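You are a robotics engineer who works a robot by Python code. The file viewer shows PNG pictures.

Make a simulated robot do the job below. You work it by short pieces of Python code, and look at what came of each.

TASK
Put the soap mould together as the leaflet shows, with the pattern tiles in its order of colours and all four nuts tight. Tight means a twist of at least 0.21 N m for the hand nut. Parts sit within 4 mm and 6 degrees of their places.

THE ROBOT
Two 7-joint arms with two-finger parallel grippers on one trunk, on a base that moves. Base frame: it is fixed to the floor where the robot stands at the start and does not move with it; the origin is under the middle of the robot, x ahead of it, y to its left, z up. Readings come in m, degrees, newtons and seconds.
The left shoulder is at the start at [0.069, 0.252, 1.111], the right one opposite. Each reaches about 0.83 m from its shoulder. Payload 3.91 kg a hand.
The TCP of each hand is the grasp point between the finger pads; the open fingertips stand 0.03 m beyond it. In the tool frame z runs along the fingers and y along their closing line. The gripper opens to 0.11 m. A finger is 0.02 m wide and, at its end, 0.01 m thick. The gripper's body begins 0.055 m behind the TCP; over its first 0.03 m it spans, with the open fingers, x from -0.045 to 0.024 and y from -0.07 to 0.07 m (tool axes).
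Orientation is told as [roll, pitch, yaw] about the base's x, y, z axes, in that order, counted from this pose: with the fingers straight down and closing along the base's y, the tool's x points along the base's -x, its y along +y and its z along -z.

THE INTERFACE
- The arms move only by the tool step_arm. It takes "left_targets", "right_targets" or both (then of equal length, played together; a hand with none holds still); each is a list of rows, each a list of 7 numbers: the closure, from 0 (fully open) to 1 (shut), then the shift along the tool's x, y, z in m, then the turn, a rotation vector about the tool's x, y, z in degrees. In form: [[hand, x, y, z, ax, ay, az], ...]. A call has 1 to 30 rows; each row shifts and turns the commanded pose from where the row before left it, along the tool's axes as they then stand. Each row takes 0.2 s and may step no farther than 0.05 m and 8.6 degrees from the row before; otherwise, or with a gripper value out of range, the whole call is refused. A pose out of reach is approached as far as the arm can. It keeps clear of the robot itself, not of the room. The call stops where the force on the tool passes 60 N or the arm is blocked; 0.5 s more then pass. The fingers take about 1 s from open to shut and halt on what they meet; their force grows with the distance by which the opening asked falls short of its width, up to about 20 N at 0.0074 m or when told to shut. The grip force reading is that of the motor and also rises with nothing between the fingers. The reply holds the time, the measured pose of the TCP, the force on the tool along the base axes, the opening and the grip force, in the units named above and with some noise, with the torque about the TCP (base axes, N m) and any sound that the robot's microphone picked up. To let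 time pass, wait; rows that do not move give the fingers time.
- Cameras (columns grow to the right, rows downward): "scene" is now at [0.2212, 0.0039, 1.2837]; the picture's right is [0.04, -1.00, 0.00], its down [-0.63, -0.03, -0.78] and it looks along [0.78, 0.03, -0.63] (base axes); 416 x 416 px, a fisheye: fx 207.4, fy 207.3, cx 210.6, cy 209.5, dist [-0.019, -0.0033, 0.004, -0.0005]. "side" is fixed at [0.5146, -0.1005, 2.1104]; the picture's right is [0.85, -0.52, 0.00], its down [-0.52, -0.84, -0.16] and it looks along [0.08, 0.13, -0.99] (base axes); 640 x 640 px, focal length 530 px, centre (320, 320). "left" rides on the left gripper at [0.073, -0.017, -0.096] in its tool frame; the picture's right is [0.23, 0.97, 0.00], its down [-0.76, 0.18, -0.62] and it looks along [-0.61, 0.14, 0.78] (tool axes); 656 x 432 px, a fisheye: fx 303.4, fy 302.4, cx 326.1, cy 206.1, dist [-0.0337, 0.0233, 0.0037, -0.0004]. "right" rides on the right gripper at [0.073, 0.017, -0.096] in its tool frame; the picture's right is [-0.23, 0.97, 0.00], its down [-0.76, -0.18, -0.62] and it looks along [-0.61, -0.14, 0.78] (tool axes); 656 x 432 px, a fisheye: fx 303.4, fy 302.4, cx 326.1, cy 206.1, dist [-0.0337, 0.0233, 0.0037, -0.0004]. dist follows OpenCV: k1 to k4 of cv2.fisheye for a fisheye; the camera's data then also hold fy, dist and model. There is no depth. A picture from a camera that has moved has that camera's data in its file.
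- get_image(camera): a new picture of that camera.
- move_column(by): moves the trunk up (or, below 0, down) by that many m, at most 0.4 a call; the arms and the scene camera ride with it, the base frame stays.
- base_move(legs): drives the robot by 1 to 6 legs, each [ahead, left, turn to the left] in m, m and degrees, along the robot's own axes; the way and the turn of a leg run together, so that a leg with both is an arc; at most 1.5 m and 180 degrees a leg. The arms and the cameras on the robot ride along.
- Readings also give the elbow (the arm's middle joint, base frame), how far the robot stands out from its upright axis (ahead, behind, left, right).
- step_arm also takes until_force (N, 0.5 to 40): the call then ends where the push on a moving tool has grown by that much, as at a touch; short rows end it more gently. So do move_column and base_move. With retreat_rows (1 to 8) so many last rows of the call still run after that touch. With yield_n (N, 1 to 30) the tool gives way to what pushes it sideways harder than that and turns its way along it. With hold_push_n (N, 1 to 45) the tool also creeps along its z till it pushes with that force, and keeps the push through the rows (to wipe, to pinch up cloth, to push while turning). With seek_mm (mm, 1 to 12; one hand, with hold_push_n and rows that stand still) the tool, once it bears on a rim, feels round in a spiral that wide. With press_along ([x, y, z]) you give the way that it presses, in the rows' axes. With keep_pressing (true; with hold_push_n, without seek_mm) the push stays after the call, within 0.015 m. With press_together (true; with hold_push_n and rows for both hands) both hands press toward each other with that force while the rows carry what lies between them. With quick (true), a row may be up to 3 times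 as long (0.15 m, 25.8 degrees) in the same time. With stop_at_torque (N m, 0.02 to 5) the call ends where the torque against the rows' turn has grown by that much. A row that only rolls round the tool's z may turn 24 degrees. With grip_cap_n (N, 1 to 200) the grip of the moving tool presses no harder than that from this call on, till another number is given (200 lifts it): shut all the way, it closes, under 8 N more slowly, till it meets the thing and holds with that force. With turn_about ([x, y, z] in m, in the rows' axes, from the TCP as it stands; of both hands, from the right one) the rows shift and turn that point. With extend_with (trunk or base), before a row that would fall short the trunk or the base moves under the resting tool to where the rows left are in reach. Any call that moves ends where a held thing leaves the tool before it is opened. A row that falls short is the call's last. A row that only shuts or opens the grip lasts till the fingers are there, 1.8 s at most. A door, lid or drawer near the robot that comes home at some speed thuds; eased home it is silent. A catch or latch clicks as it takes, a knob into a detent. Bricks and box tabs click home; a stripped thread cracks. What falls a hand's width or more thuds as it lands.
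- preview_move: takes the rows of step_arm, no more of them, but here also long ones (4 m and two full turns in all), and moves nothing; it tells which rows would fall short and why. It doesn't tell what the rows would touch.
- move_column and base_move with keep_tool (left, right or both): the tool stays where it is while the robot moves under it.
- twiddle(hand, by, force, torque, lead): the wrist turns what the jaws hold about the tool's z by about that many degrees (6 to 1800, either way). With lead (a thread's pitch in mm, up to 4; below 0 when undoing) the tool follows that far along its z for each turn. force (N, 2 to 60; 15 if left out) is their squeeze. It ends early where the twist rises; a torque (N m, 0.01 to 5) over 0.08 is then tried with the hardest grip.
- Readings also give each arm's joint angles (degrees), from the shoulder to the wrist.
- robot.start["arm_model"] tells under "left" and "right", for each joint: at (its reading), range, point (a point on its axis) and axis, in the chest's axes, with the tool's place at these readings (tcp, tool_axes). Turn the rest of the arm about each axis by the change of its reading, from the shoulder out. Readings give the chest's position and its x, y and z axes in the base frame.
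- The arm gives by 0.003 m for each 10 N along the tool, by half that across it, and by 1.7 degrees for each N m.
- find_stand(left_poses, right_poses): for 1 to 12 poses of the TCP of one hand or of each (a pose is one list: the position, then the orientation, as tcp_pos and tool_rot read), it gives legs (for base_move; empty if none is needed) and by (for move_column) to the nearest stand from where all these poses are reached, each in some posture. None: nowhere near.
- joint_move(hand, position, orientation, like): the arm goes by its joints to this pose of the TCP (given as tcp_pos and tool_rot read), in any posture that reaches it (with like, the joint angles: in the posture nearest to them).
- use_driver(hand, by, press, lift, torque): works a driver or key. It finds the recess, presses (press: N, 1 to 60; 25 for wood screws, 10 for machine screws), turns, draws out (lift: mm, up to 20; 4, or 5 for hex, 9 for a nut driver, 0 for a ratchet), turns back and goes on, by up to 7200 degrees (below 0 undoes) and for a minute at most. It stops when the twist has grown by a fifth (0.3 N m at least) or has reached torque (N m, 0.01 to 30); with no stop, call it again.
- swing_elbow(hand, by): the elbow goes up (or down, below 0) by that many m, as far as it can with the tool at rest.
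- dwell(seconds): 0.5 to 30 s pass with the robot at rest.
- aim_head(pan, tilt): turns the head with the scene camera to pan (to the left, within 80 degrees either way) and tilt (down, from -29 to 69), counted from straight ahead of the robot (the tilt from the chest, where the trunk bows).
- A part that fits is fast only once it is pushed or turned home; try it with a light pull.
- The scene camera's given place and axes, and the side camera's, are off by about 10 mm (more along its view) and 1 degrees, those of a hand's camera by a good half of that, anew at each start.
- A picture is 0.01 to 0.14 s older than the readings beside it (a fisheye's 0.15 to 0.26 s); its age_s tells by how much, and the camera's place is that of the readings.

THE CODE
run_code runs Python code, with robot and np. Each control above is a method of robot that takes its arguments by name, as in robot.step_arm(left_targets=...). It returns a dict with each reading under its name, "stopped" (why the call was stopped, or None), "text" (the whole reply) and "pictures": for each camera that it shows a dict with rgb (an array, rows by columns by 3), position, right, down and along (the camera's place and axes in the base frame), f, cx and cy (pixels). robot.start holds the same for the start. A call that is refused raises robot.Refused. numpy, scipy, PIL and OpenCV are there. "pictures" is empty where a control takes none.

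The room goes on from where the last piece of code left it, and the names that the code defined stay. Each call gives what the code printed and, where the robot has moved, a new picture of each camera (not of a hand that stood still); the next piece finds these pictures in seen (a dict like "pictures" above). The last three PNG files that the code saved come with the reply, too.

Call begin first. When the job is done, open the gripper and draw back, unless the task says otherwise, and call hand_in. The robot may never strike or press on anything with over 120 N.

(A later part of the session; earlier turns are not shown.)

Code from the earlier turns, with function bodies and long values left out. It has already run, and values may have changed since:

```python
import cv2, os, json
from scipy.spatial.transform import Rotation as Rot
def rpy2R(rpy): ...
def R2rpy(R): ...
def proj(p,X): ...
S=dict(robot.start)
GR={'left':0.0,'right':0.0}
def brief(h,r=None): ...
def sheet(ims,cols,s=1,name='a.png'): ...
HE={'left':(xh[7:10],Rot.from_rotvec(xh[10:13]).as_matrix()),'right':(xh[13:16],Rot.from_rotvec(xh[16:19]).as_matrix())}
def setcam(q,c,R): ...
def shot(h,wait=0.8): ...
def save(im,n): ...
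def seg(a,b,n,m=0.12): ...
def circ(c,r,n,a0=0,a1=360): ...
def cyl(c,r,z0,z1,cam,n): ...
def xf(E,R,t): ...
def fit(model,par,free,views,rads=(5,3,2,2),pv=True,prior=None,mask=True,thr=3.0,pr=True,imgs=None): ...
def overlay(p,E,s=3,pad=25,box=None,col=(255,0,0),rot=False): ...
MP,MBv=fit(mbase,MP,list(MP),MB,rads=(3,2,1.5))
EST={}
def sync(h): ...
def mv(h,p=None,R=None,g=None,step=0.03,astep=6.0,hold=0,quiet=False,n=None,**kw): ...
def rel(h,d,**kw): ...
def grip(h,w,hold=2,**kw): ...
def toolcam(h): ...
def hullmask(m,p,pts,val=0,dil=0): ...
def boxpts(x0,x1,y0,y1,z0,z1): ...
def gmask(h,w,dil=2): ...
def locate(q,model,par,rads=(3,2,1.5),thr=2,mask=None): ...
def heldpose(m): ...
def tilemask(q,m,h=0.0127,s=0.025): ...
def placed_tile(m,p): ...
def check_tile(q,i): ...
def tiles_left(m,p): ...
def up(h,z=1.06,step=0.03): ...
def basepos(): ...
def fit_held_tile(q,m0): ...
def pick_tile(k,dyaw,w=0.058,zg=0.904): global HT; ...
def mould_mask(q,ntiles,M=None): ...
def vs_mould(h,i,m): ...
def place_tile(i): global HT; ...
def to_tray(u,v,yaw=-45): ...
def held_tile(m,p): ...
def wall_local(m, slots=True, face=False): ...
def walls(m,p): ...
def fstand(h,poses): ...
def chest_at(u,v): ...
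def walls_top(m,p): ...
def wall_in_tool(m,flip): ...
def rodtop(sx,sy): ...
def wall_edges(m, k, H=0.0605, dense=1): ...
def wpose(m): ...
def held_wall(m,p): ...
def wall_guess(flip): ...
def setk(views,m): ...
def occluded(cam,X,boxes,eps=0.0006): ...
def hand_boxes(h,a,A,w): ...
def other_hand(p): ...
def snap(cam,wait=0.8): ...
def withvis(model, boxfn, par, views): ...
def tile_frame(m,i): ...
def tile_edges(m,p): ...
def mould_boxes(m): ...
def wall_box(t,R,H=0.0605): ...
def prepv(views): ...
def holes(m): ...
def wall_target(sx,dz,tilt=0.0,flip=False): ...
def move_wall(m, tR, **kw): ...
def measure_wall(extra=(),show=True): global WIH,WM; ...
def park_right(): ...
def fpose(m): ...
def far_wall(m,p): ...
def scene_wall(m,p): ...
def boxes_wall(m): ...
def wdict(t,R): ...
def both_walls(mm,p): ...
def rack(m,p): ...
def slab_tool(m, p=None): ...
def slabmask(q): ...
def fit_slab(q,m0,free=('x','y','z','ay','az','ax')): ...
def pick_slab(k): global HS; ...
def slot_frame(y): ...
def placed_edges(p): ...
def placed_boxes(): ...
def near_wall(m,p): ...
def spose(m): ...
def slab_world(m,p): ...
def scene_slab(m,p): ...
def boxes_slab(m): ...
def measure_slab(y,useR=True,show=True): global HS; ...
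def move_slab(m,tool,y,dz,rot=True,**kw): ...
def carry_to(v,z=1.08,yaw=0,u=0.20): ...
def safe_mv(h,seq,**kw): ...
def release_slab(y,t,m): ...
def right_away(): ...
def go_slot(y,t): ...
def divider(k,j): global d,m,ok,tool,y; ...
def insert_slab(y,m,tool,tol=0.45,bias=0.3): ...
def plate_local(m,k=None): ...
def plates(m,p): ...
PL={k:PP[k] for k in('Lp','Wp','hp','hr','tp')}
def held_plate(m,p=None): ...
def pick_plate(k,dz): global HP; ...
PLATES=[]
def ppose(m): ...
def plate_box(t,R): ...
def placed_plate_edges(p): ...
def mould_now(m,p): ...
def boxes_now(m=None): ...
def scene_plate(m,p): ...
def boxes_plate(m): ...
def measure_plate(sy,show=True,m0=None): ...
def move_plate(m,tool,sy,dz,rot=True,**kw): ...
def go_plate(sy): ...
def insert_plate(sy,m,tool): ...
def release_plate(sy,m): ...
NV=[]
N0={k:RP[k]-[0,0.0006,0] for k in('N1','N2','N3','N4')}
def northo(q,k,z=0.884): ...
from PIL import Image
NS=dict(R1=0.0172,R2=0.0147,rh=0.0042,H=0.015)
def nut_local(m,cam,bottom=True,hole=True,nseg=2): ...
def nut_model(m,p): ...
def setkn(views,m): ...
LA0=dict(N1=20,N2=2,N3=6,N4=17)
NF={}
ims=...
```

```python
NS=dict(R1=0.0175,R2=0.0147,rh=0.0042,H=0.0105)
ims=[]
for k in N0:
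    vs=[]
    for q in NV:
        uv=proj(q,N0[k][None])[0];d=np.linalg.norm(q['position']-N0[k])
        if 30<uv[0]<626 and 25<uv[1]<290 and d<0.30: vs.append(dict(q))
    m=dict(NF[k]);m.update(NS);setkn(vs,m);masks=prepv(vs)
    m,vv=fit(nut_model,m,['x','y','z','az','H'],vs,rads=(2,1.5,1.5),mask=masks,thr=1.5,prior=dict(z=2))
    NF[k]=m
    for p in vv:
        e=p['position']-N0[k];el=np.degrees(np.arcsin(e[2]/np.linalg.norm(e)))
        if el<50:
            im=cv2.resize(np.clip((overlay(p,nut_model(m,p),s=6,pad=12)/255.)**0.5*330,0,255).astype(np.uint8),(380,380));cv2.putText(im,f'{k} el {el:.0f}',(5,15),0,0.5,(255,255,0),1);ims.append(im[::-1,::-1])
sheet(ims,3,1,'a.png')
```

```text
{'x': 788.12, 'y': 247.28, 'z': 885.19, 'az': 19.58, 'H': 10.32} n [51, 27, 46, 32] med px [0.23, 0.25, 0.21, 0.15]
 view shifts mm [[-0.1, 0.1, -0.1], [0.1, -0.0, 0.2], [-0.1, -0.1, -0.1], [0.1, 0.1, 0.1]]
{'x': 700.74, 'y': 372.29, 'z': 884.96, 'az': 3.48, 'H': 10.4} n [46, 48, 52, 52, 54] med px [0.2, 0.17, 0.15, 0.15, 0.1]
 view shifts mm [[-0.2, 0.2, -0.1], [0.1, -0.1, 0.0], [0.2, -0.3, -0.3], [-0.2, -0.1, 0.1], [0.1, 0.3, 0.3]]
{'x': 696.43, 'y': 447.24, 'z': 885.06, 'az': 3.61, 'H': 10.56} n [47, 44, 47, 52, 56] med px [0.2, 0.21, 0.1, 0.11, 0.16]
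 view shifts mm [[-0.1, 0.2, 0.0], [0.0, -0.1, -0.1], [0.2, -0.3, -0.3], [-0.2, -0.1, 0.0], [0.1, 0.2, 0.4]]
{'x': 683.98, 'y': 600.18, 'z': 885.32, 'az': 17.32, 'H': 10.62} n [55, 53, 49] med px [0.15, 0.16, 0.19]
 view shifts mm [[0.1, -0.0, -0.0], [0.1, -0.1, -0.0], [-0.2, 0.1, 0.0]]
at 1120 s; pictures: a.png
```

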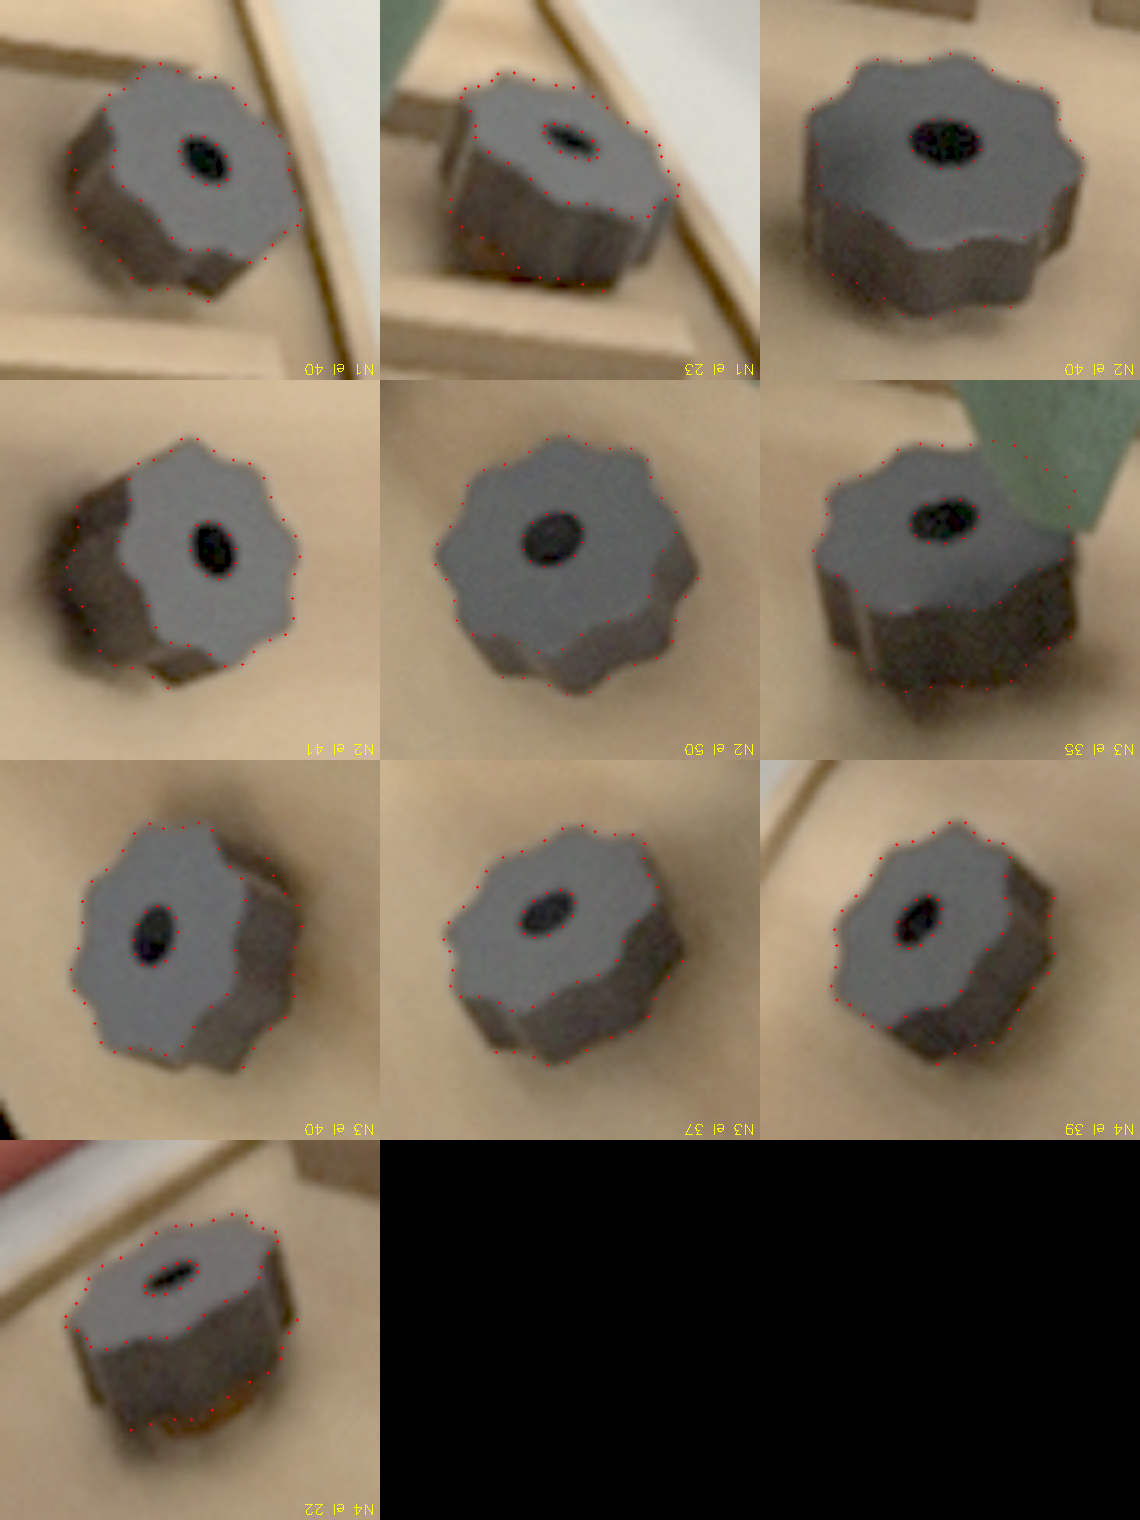

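```python
NS['H']=0.0104
for k in NF: NF[k]['z']=0.8851;NF[k].update(NS)
def gam(im,g=0.6,s=290): return np.clip((im/255.)**g*s,0,255).astype(np.uint8)
def see_nut(k,show=True,free=('x','y','az')):
    q=shot('left');m=dict(NF[k]);setkn([q],m);masks=prepv([q])
    m,vv=fit(nut_model,m,list(free),[q],rads=(4,2.5,1.5,1.5),mask=masks,thr=1.5,pv=False)
    if show: save(gam(overlay(vv[0],nut_model(m,vv[0]),s=4,pad=50)),'a.png')
    print(' nut - tcp mm',np.round((heldpose(m)[0]-q['tp'])*1000,2),'tool rpy',np.round(R2rpy(q['tR']),2))
    return m,q
def over_nut(k,yaw,z=0.935):
    m=NF[k]
    if 'left' not in EST: sync('left')
    up('left',0.99)
    GR['left']=1-0.046/0.11
    return safe_mv('left',[([m['x'],m['y'],0.99],[0,0,yaw]),([m['x'],m['y'],z],[0,0,yaw])])
sync('left')
print(over_nut('N2',-19))
brief('left');print(S['left_joints'] if 'left_joints' in S else [k for k in S])
m,q=see_nut('N2')
```

```text
True
left t 1122.9 uvz [0.6999 0.3728 0.9351] rpy [ -0.1  -0.1 -18.7] F [-0.2 -0.2 -0.1] M [ 0.    0.   -0.01] open 0.0464 gf 0.1 stop None
['stopped', 'text', 'clock', 'left_tcp_pos', 'left_tool_rot', 'left_contact_force', 'left_moment', 'left_opening', 'left_grasp_force', 'left_joint angles', 'left_elbow', 'right_tcp_pos', 'right_tool_rot', 'right_contact_force', 'right_moment', 'right_opening', 'right_grasp_force', 'right_joint angles', 'right_elbow', 'trunk travel left (down, up)', 'robot x, y, heading', 'stands out', 'chest position', 'chest axes', 'head pan, tilt', 'pictures', 'arm_model', "right joints allow a turn about the tool's z of", 'left_mean force', 'right_mean force', 'right hand out of reach, approached as far as the arm can', "left joints allow a turn about the tool's z of", 'stopped in row 10 (left hand)', 'stopped in row 11 (left hand)', 'stops so far',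 'stopped in leg 1', 'stopped in row 7 (left hand)', 'stopped in row 4 (left hand)', 'stopped in row 8 (left hand)', 'stopped in row 6 (left hand)']
{'x': 700.9, 'y': 372.34, 'az': 2.96} n [45] med px [0.21]
 nut - tcp mm [ -0.14  -0.34 -50.32] tool rpy [ -0.22  -0.22 -18.7 ]
at 1124 s; pictures: scene, left, side, a.png
```

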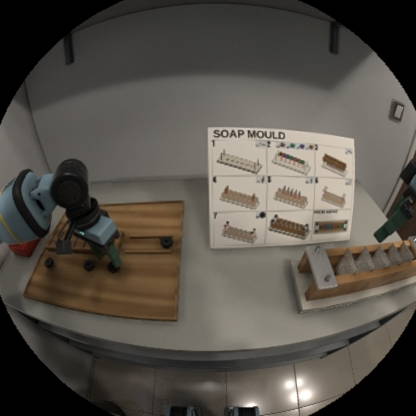

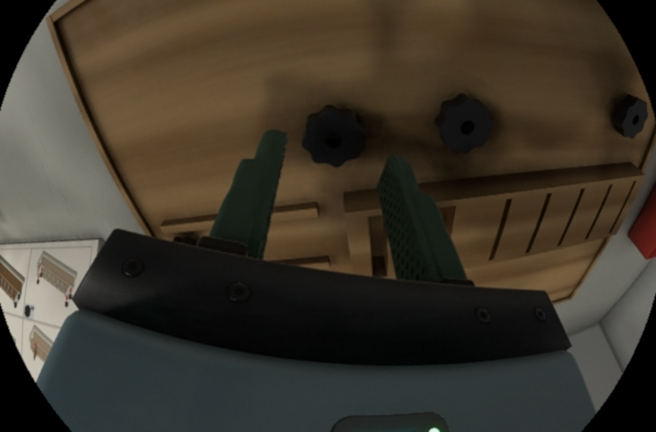

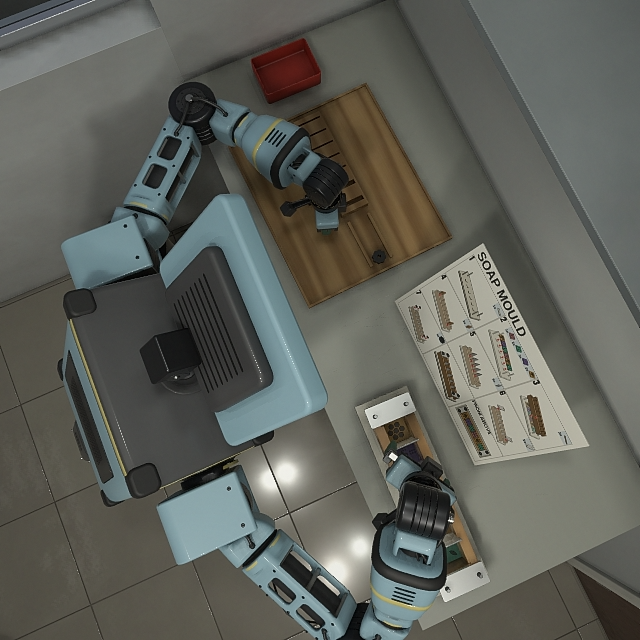

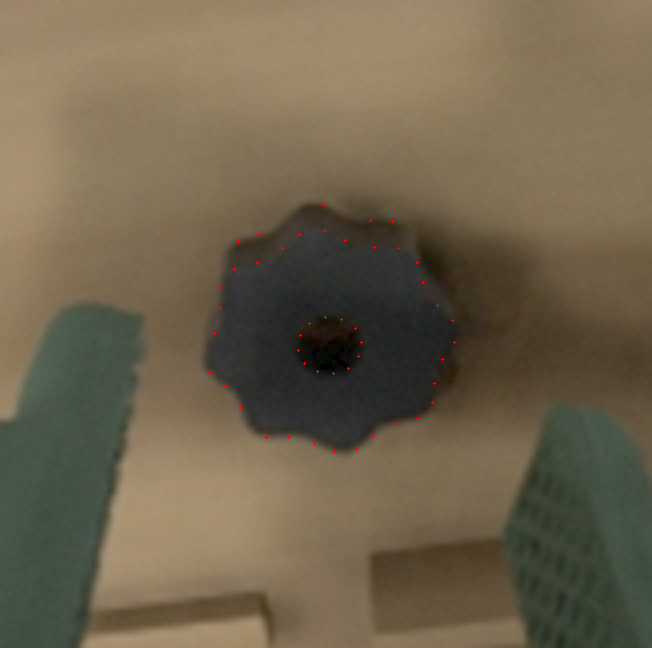

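```python
NF['N2']=m
mv('left',[m['x'],m['y'],0.9030],[0,0,-19.3],step=0.008,until_force=4)
m,q=see_nut('N2')
print(S['left_joint angles'])
```

```text
left t 1125.5 uvz [0.7026 0.3719 0.9036] rpy [  0.1  -0.1 -18.9] F [-0.7 -0.5 -1.3] M [ 0.02  0.   -0.01] open 0.0464 gf 0.1 stop None
{'x': 701.77, 'y': 371.93, 'az': 3.5} n [39] med px [0.26]
 nut - tcp mm [ -0.6    0.19 -18.79] tool rpy [  0.05  -0.15 -18.97]
[111.9, 51.0, -85.1, 110.8, 85.7, -91.1, 40.6]
at 1126 s; pictures: scene, left, side, a.png
```

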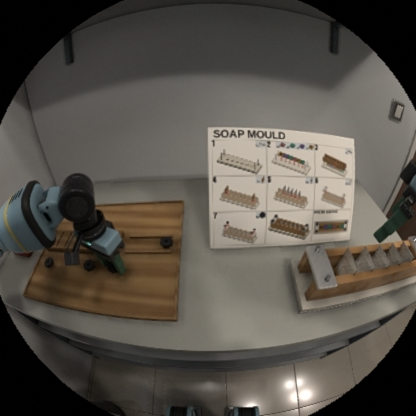

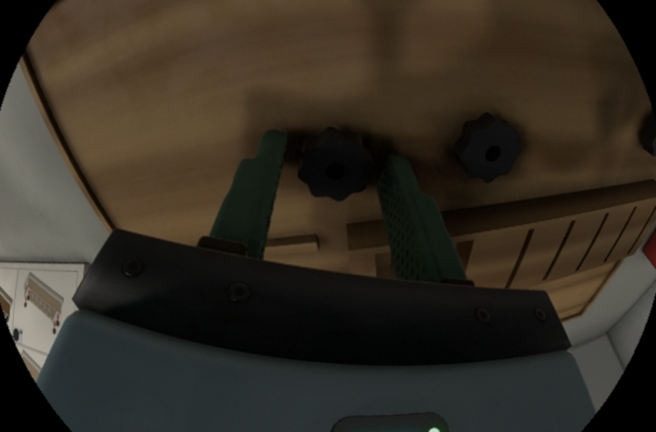

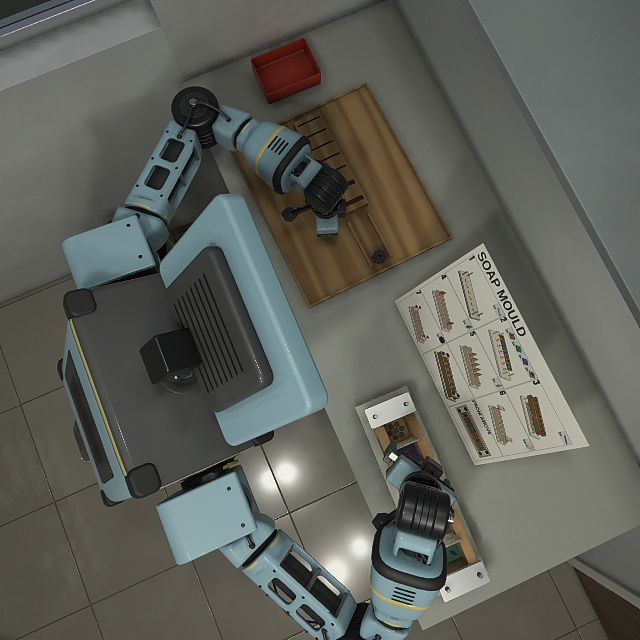

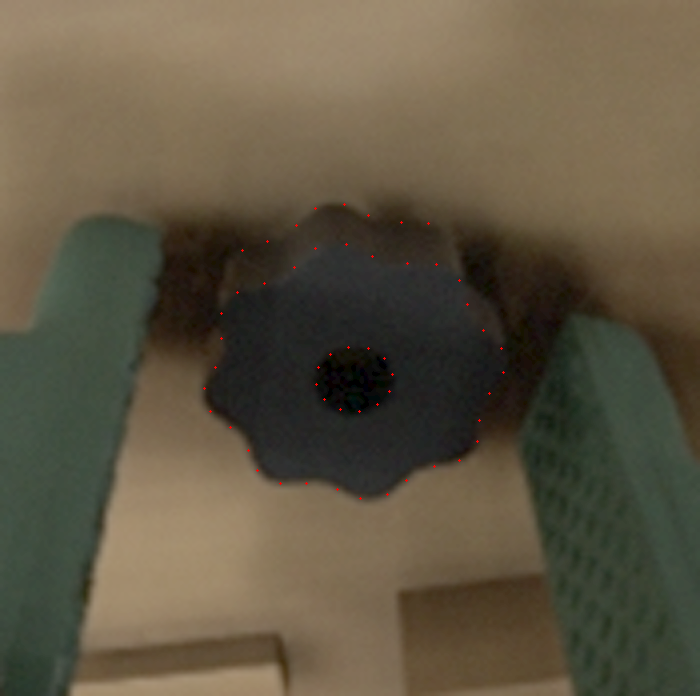

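```python
def centre_on(k,tol=0.3,dz=-0.0180,n=4):
    for i in range(n):
        m,q=see_nut(k,show=False);d=heldpose(m)[0]-q['tp'];NF[k]=m
        if np.hypot(d[0],d[1])<tol/1000 and abs(d[2]-dz)<0.0008: break
        rel('left',[d[0],d[1],d[2]-dz],quiet=True)
    return m,q
m,q=centre_on('N2')
r=grip('left',0.0,hold=3,grip_cap_n=20)
m,q=see_nut('N2')
```

```text
{'x': 701.77, 'y': 371.97, 'az': 3.08} n [42] med px [0.29]
 nut - tcp mm [ -0.59   0.23 -18.8 ] tool rpy [  0.05  -0.15 -18.97]
{'x': 700.69, 'y': 372.77, 'az': 3.36} n [42] med px [0.24]
 nut - tcp mm [ -0.59   0.15 -17.82] tool rpy [  0.08  -0.16 -18.99]
{'x': 700.97, 'y': 373.0, 'az': 3.22} n [40] med px [0.33]
 nut - tcp mm [  0.86   0.02 -18.51] tool rpy [  0.07  -0.1  -18.96]
{'x': 700.83, 'y': 372.19, 'az': 3.16} n [41] med px [0.26]
 nut - tcp mm [ -0.97   0.22 -17.2 ] tool rpy [  0.07  -0.08 -18.98]
left t 1133.0 uvz [0.7007 0.373  0.9044] rpy [  0.1  -0.2 -18.9] F [ 0.1 -0.1  0.5] M [-0.    0.02  0.01] open 0.0316 gf 19.8 stop None
{'x': 701.18, 'y': 372.83, 'az': 3.45} n [29] med px [0.14]
 nut - tcp mm [  0.94  -0.24 -19.26] tool rpy [  0.09  -0.15 -18.93]
at 1134 s; pictures: scene, left, side, a.png
```

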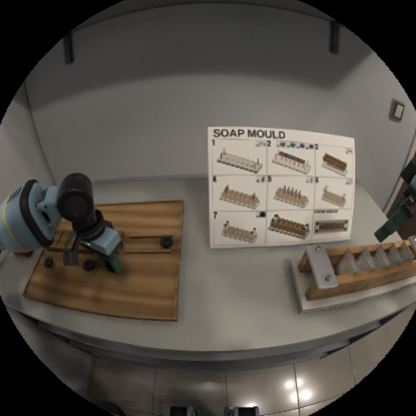

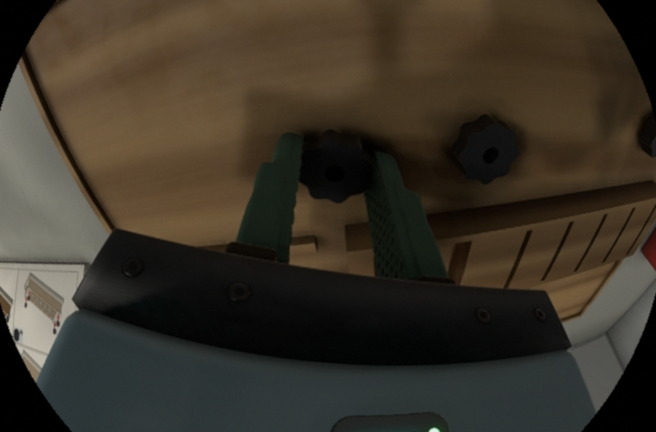

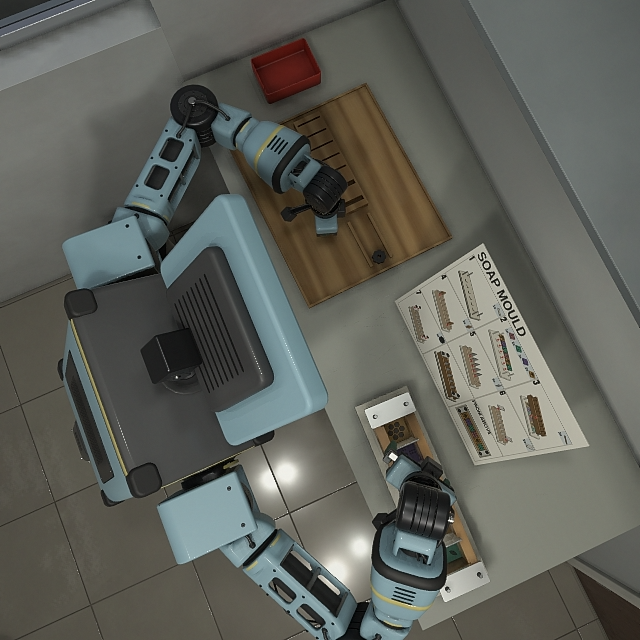

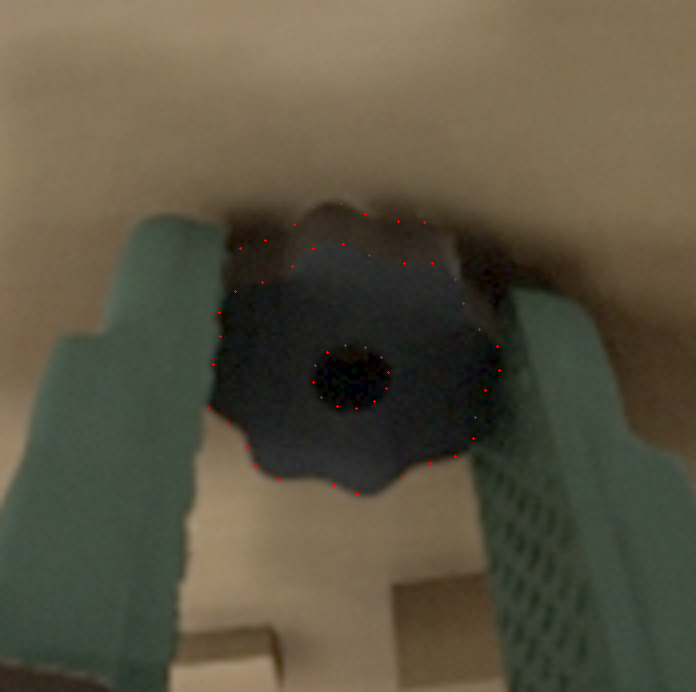

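```python
q0=q;m0=m
rel('left',[0,0,0.012],step=0.006,quiet=True);up('left',0.99);brief('left')
def inhand_nut(m0,q0,show=True,free=('x','y','z','az')):
    # nut pose in the tool frame; the nut's own z points up (against the tool's z)
    t,R=heldpose(m0);t=q0['tR'].T@(t-q0['tp']);Rh=q0['tR'].T@R
    q=shot('left');Rt=rpy2R([0,0,0])
    qq=setcam(dict(q),Rt@HE['left'][0],Rt@HE['left'][1])
    e=Rot.from_matrix(Rt@Rh).as_euler('xyz',degrees=True);t=Rt@t
    m=dict(x=t[0],y=t[1],z=t[2],ax=e[0],ay=e[1],az=e[2],**NS);setkn([qq],m);masks=prepv([qq])
    m,vv=fit(nut_model,m,list(free),[qq],rads=(2.5,1.5,1.5),mask=masks,thr=1.2,pv=False,prior=dict(z=0.5,ax=1,ay=1))
    if show: save(gam(overlay(vv[0],nut_model(m,vv[0]),s=5,pad=30),0.5,330),'a.png')
    t,R=heldpose(m);return Rt.T@t,Rt.T@R,m
HNt,HNR,mm=inhand_nut(m0,q0);print(HNt*1000,mm)
_=inhand_nut(m0,q0,show=False,free=('x','y','z','az','ax','ay'))
```

```text
left t 1135.6 uvz [0.6999 0.3738 0.9905] rpy [  0.1  -0.2 -18.9] F [-0.2  0.2  0.3] M [-0.01  0.03 -0.01] open 0.0316 gf 19.4 stop None
{'x': 0.96, 'y': 0.18, 'z': -19.28, 'az': 21.51} n [38] med px [0.24]
[-0.9564  0.1812 19.2806] {'x': np.float64(0.0009564450147122684), 'y': np.float64(0.00018121790917678462), 'z': np.float64(-0.01928057429720042), 'ax': np.float64(-0.024834260820044914), 'ay': np.float64(0.17534072650434626), 'az': np.float64(21.50936364301716), 'R1': 0.0175, 'R2': 0.0147, 'rh': 0.0042, 'H': 0.0104}
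{'x': 0.95, 'y': 0.16, 'z': -19.27, 'az': 21.38, 'ax': -0.11, 'ay': 0.22} n [35] med px [0.27]
at 1137 s; pictures: scene, left, side, a.png
```

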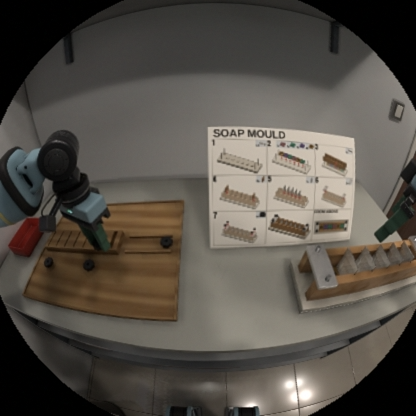

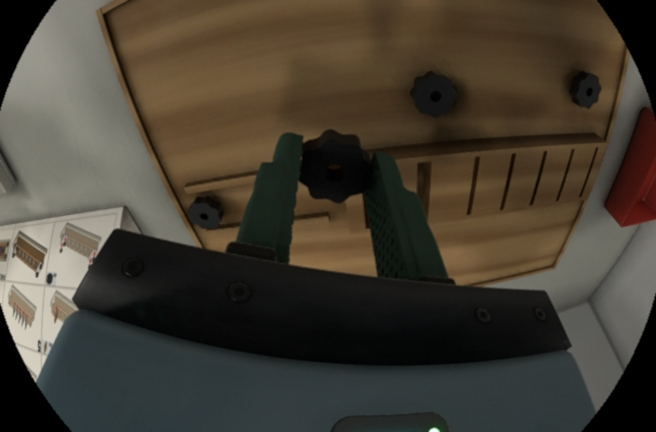

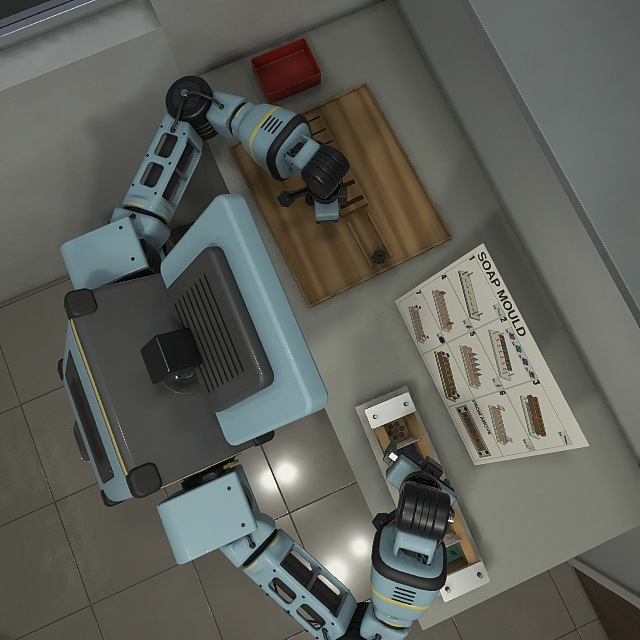

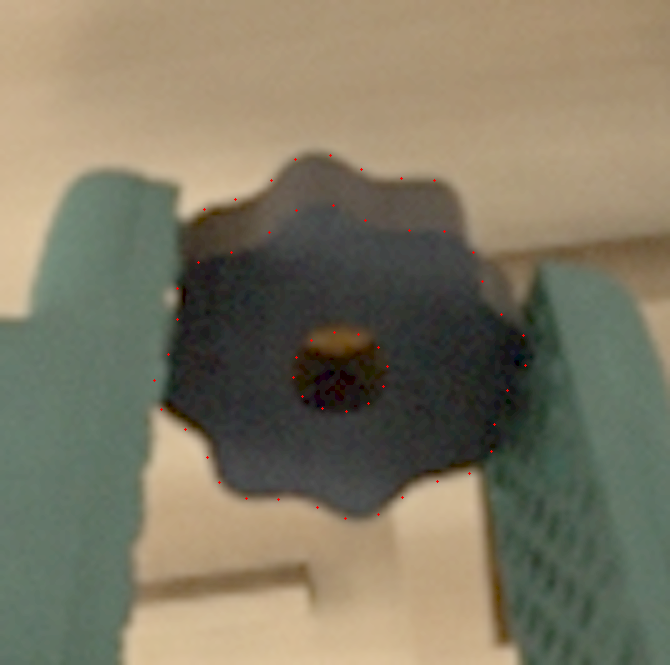

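```python
print(MP,PLATES,PL)
rt=rodtop(1,1);print(rt)
carry_to(rt[1]-0.22,z=1.06)
print(basepos())
def nut_tcp(rt,gap,yaw=0):
    R=rpy2R([0,0,yaw]);return np.array(rt)+[0,0,gap+0.016]-R@HNt
safe_mv('left',[(nut_tcp(rt,0.05),[0,0,0]),(nut_tcp(rt,0.012),[0,0,0])]);brief('left')
v=rt[1]
print(safe_mv('right',[([0.65,v-0.36,1.09],[0,-25,70]),([0.685,v-0.16,1.04],[0,-35,90])]));brief('right')
```

```text
{'u': np.float64(0.6522416008988494), 'v': np.float64(-0.2757666668142529), 'z': np.float64(0.8868279715980489), 'a': np.float64(-0.8924561169186064), 'W': np.float64(0.12914315942490734), 'L': np.float64(0.43934862729626256), 'pitch': np.float64(0.05459606605318572), 'peg': np.float64(0.02263924994442921), 'ph': np.float64(0.004724753864990279), 'rx': np.float64(0.03592599392729992), 'ry': np.float64(0.18690629673977838), 'rr': np.float64(0.003797545885377457), 'rh': np.float64(0.08316646822679426), 'rt': np.float64(0.003503732665653841), 'rr2': np.float64(0.003847264682488138)} [(array([ 0.6547, -0.0892,  0.9571]), array([[ 0.9998,  0.0195, -0.0035],
       [-0.0195,  0.9998, -0.0004],
       [ 0.0035,  0.0004,  1.    ]])), (array([ 0.6491, -0.4627,  0.9571]), array([[ 1.    ,  0.0087, -0.0029],
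       [-0.0087,  1.    , -0.0033],
       [ 0.0029,  0.0033,  1.    ]]))] {'Lp': np.float64(0.1038304789800099), 'Wp': np.float64(0.04411350929617075), 'hp': np.float64(0.036013325211343206), 'hr': 0.0046, 'tp': np.float64(0.007574261278494445)}
[ 0.6911 -0.0894  0.97  ]
base uv [ 0.2019 -0.3073] -8.7 stop None t 1144.1
[ 0.2019 -0.3073  0.    ]
left t 1145.8 uvz [ 0.6899 -0.0901  1.0168] rpy [-0.1 -0.1 -0.1] F [-0.1  1.   0.2] M [-0.03 -0.03 -0.04] open 0.0316 gf 19.7 stop None
True
right t 1149.5 uvz [ 0.6832 -0.2494  1.0405] rpy [ -0.2 -34.9  90.5] F [-0.1 -0.2  0. ] M [0.03 0.01 0.03] open 0.1102 gf 0.1 stop None
at 1149 s; pictures: scene, right, left, side
```

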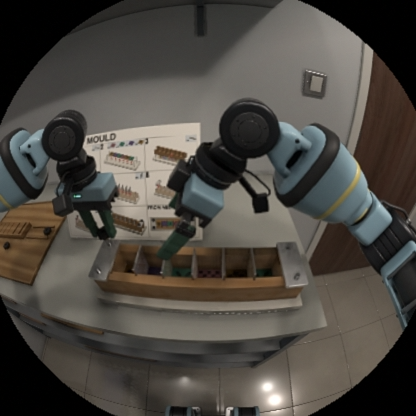

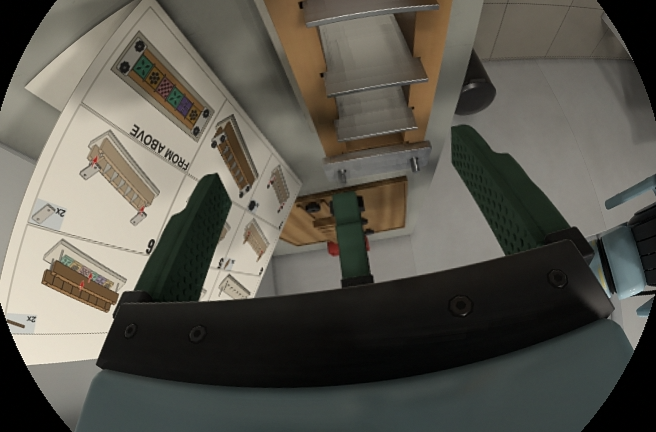

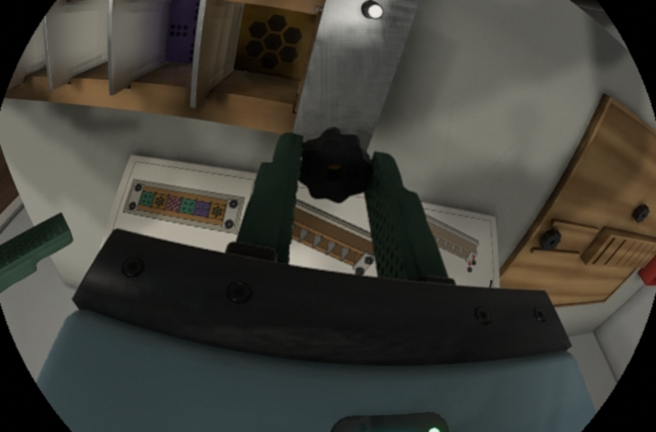

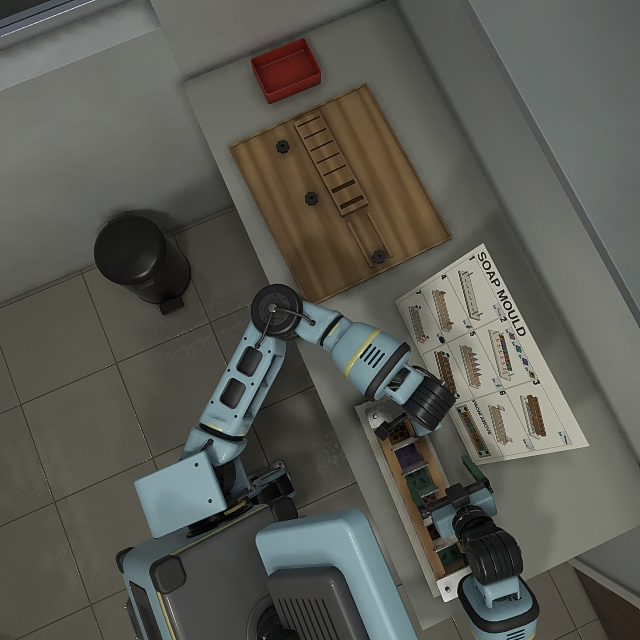

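```python
NUTS=[]   # (sx,sy) with a nut on
def nut_boxes(): return [(np.r_[rodtop(*s)[:2],0.966],np.eye(3),[0.0185,0.0185,0.0095]) for s in NUTS]
def scene_loc(q,held=True,show=None,rads=(3,2,1.5)):
    q['p0']=q['position'].copy();mask=gmask(q['cam'],q['open'])
    if held and q['cam']=='left': hullmask(mask,toolcam('left'),boxpts(HNt[0]-0.018,HNt[0]+0.018,-0.018,0.018,HNt[2],HNt[2]+0.012),0,2)
    mod=withvis(mould_now,lambda m:boxes_now()+nut_boxes(),{},[q])
    a,A,v=locate(q,mod,{},rads=rads,thr=1.5,mask=mask)
    return a,A,v,mod
def hub_edges(t,R,cam):
    return xf(np.vstack([cyl([0,0],0.009,-0.016,-0.0104,R.T@(cam-t),4),circ([0,0,-0.016],0.009,24)]),R,t)
def measure_nut(rt,show=True,right=True):
    q=shot('left');a,A,v,mod=scene_loc(q)
    c=a+A@HNt;Rn=A@HNR;b=c+Rn@[0,0,-0.016]
    print(' nut bottom - rod top mm',np.round((b-rt)*1000,2),'| by readings',np.round((q['tp']+q['tR']@(HNt+HNR@[0,0,-0.016])-rt)*1000,2),'vis rpy',np.round(R2rpy(A),2))
    if show:
        ims=[overlay(v,mod({},v),s=2,box=(0,0,656,260))]
        if right:
            qr=shot('right',0);ar,Ar,vr,modr=scene_loc(qr)
            uv=proj(vr,rt[None])[0].astype(int);box=(uv[0]-60,uv[1]-35,uv[0]+60,uv[1]+45)
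            fing=xf(np.vstack([seg([k*0.009,s*(q['open']/2+0.008),0.03],[k*0.009,s*(q['open']/2+0.008),0.015],4) for k in(-1,1) for s in(-1,)]),A,a)
            E=np.vstack([modr({},vr),fing,xf(nut_local({},np.array([0,0,1.]),bottom=False,hole=False),Rn,c)])
            ims.append(np.hstack([gam(overlay(vr,E,s=5,box=box,rot=True)),gam(overlay(vr,E[:0],s=5,box=box,rot=True))]))
        sheet(ims,1,1,'a.png')
    return b,(a,A)
b,(a,A)=measure_nut(rt)
```

```text
{} n [228] med px [0.36]
 nut bottom - rod top mm [-0.49 -0.14 12.3 ] | by readings [-0.32 -1.02 12.21] vis rpy [-0.12 -0.12 -0.12]
{} n [287] med px [0.37]
at 1150 s; pictures: scene, side, a.png
```

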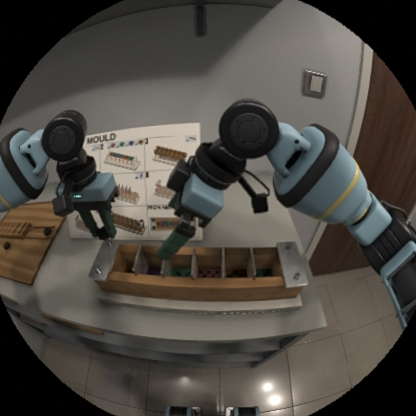

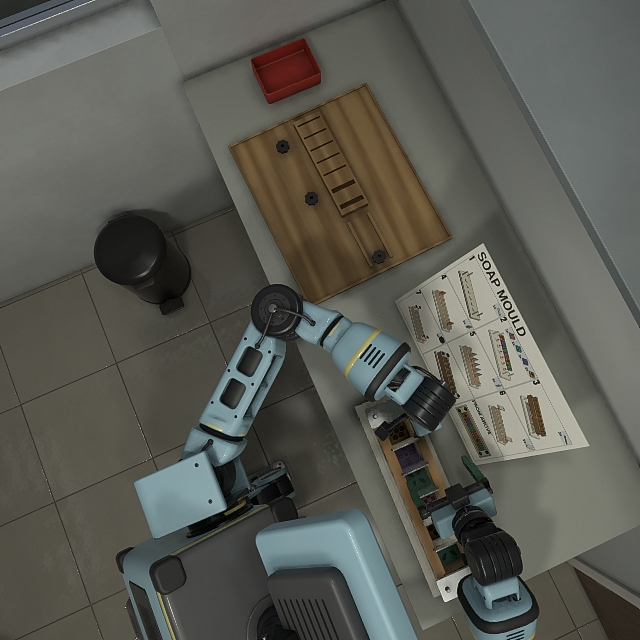

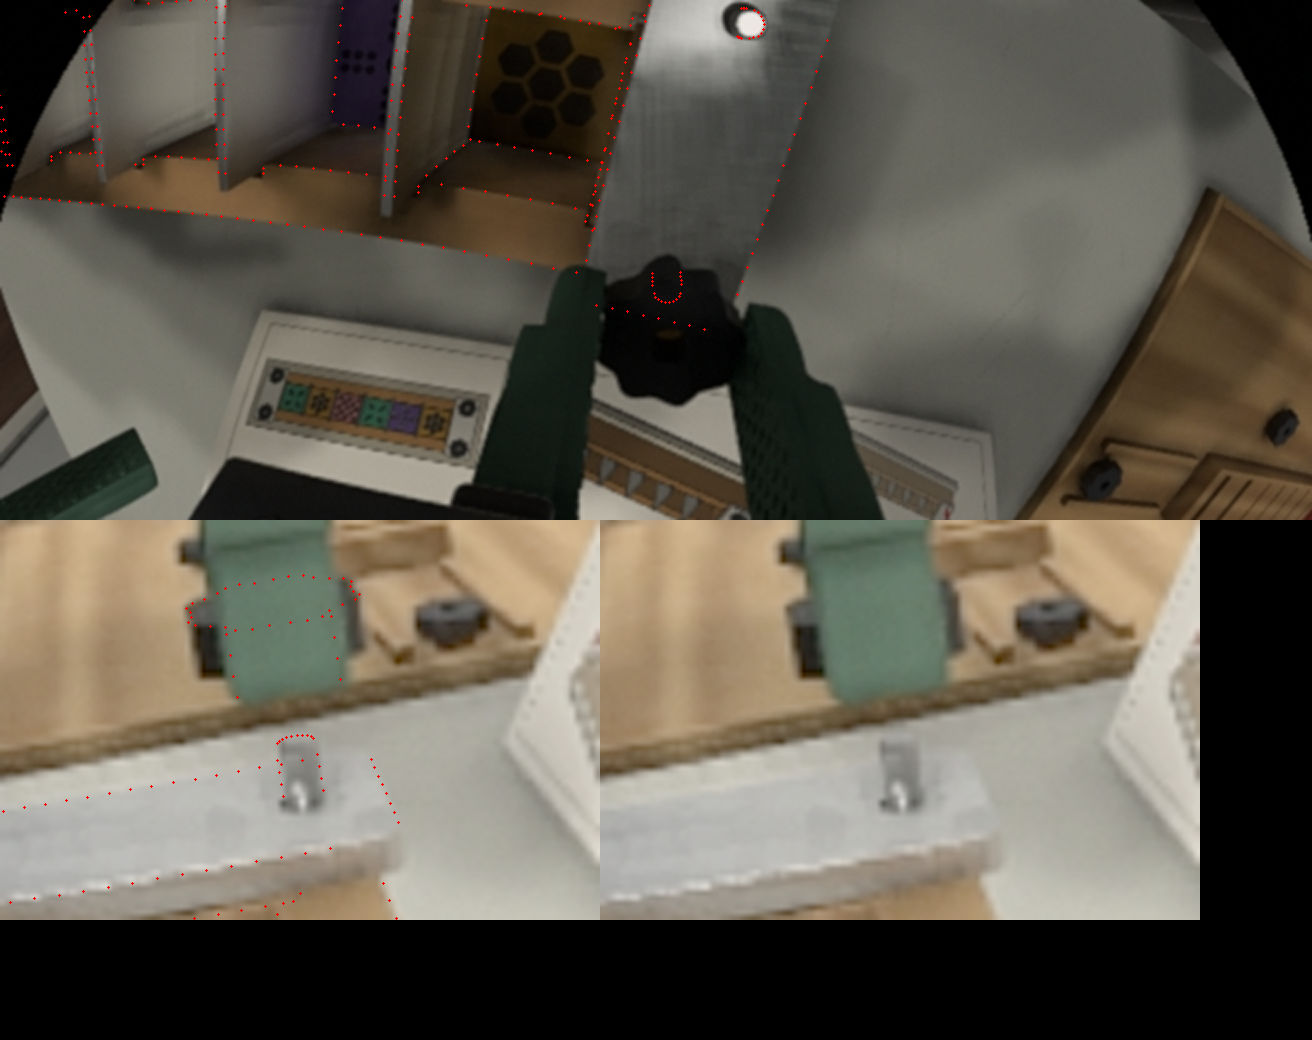

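```python
v=rt[1]
print(safe_mv('right',[([0.685,v-0.17,1.035],[0,-52,90])]));brief('right')
def goto_gap(rt,gap,b,gain=1.0):
    d=(rt+[0,0,gap])-b;d[:2]*=gain
    return rel('left',d,quiet=True,step=0.006)
goto_gap(rt,0.002,b)
b,(a,A)=measure_nut(rt)
```

```text
True
right t 1151.2 uvz [ 0.6833 -0.2604  1.0359] rpy [ -0.5 -52.1  90.4] F [0.1 0.2 0.4] M [ 0.02 -0.01  0.  ] open 0.1102 gf 0.1 stop None
{} n [218] med px [0.33]
 nut bottom - rod top mm [-0.27  0.23  1.44] | by readings [ 0.21 -0.56  1.29] vis rpy [-0.12 -0.12 -0.17]
{} n [264] med px [0.42]
at 1153 s; pictures: scene, right, left, side, a.png
```

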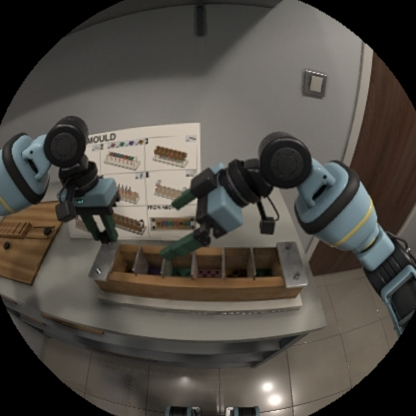

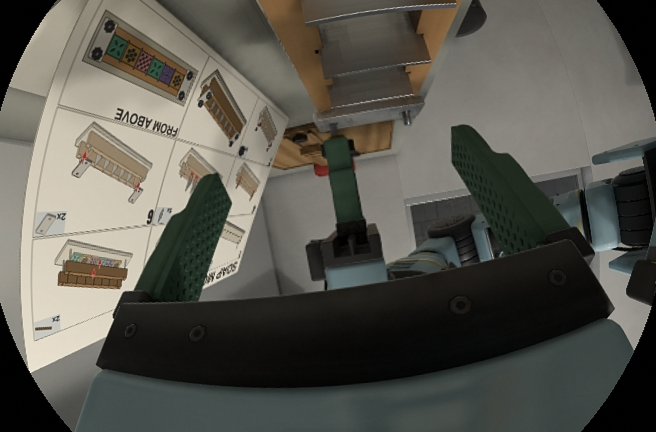

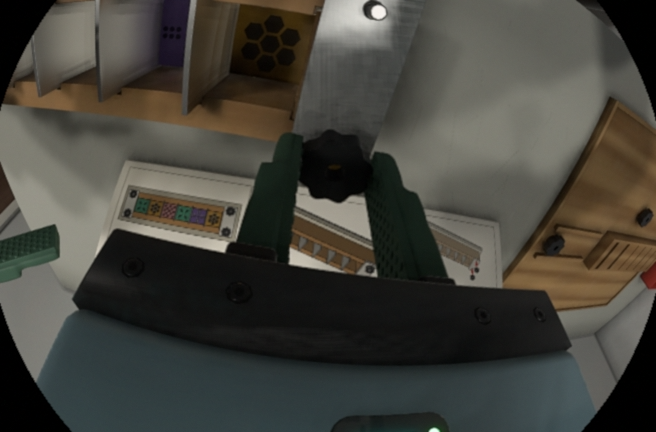

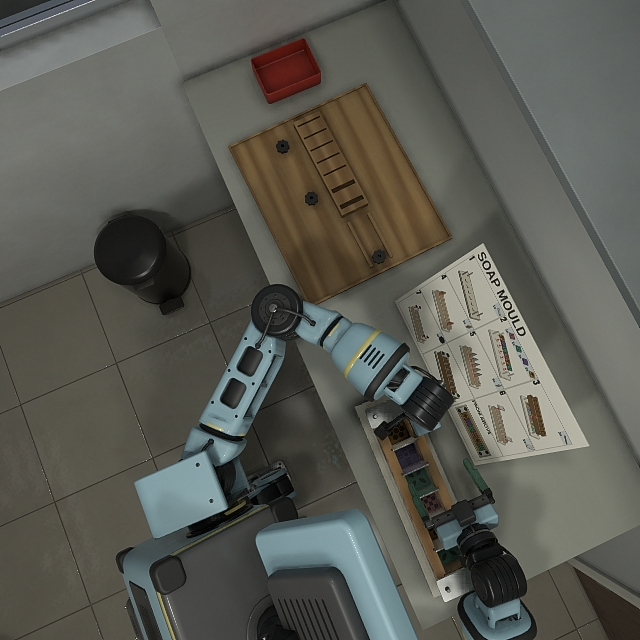

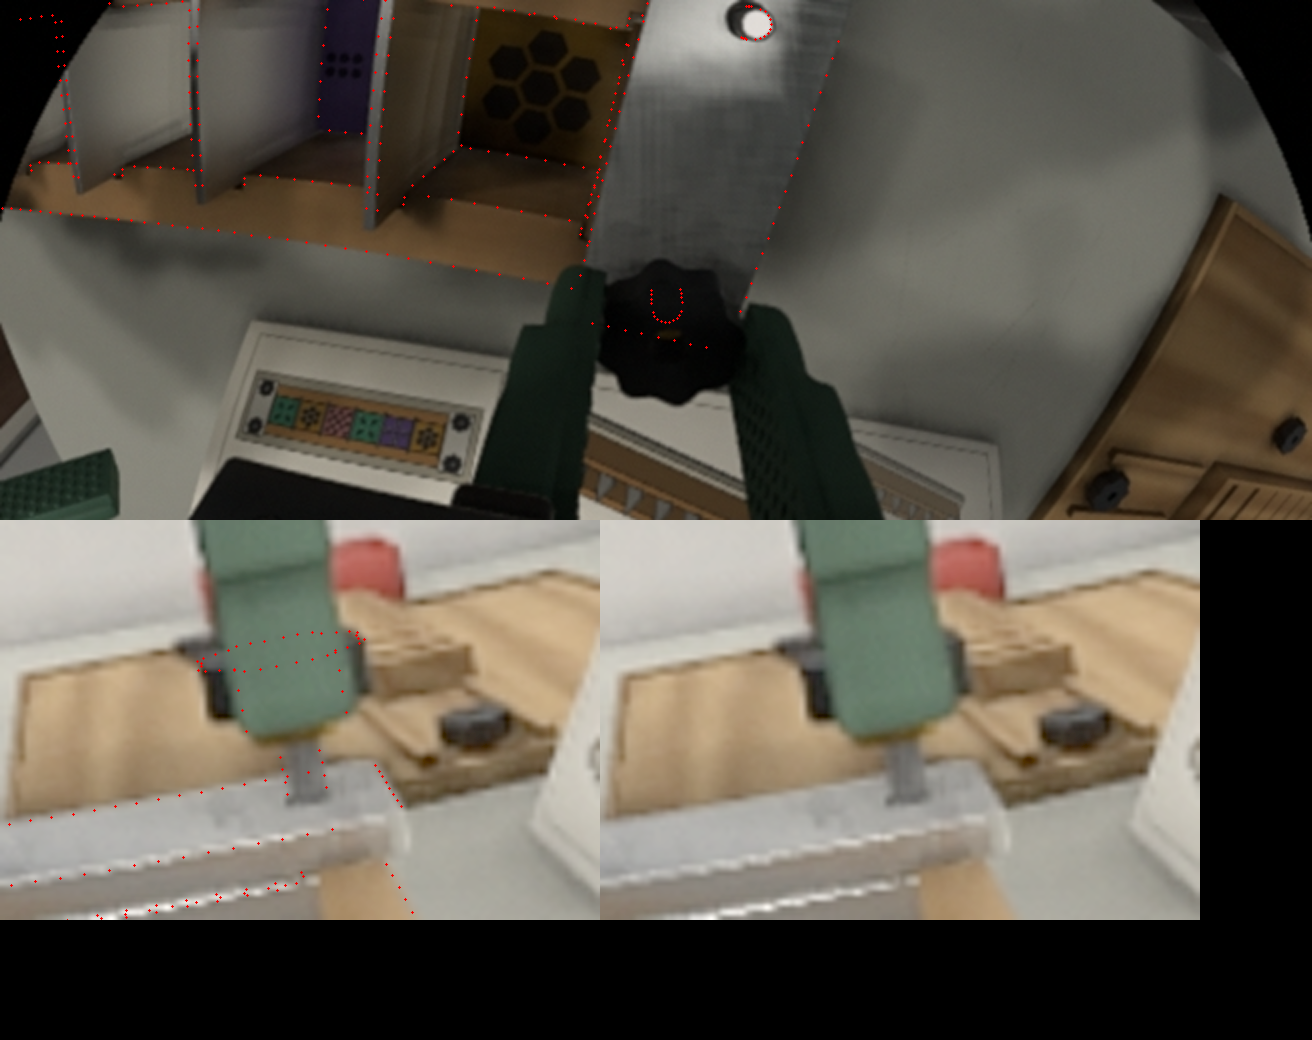

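```python
r=rel('left',[0.0002,-0.0002,-0.010],step=0.0006,until_force=2.5)
print(r['text'])
b,(a,A)=measure_nut(rt)
```

```text
left t 1156.6 uvz [ 0.6908 -0.0895  0.9979] rpy [-0.2 -0.2 -0.1] F [ 0.3 -0.3  0.2] M [-0.04 -0.01  0.01] open 0.0315 gf 19.8 stop stopped in row 17 (left hand): the force on the tool changed by as much as was asked; the commanded pose now lies on the row's line, as far along as the tool got
clock: 1156.6
left_tcp_pos: [0.671, -0.1871, 0.9979]
left_tool_rot: [-0.2, -0.2, -8.3]
left_contact_force: [0.3, -0.3, 0.2]
left_moment: [-0.04, 0.0, 0.01]
left_opening: 0.0315
left_grasp_force: 19.8
left_joint angles: [124.1, 46.7, -82.8, 108.0, 96.7, -99.1, 61.9]
left_elbow: [0.5398, 0.0841, 1.1369]
right_tcp_pos: [0.6393, -0.3548, 1.0359]
right_tool_rot: [-0.4, -52.0, 82.1]
right_contact_force: [-0.8, 0.7, 0.0]
right_moment: [-0.04, 0.01, -0.01]
right_opening: 0.1102
right_grasp_force: 0.1
right_joint angles: [96.0, 20.5, -53.3, 104.5, 87.9, -71.0, -16.1]
right_elbow: [0.473, -0.7289, 1.0]
left joints allow a turn about the tool's z of: [230.0, -110.0]
trunk travel left (down, up): [-0.374, 0.14]
robot x, y, heading: [0.156, -0.3332, -8.7]
stands out: [0.55, 0.3, 0.543, 0.418]
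chest position: [0.2092, -0.3433, 1.1205]
chest axes: [[0.8651, -0.1247, -0.4858], [0.1427, 0.9898, 0.0], [0.4808, -0.0693, 0.8741]]
head pan, tilt: [0.0, 40.1]
stops so far: 1
stopped in row 17 (left hand): the force on the tool changed by as much as was asked; the commanded pose now lies on the row's line, as far along as the tool got
{} n [147] med px [0.24]
 nut bottom - rod top mm [-0.38 -1.61 -5.76] | by readings [ 0.71 -0.7  -5.05] vis rpy [-0.2  -0.08 -0.18]
{} n [253] med px [0.45]
at 1157 s; pictures: scene, left, side, a.png
```

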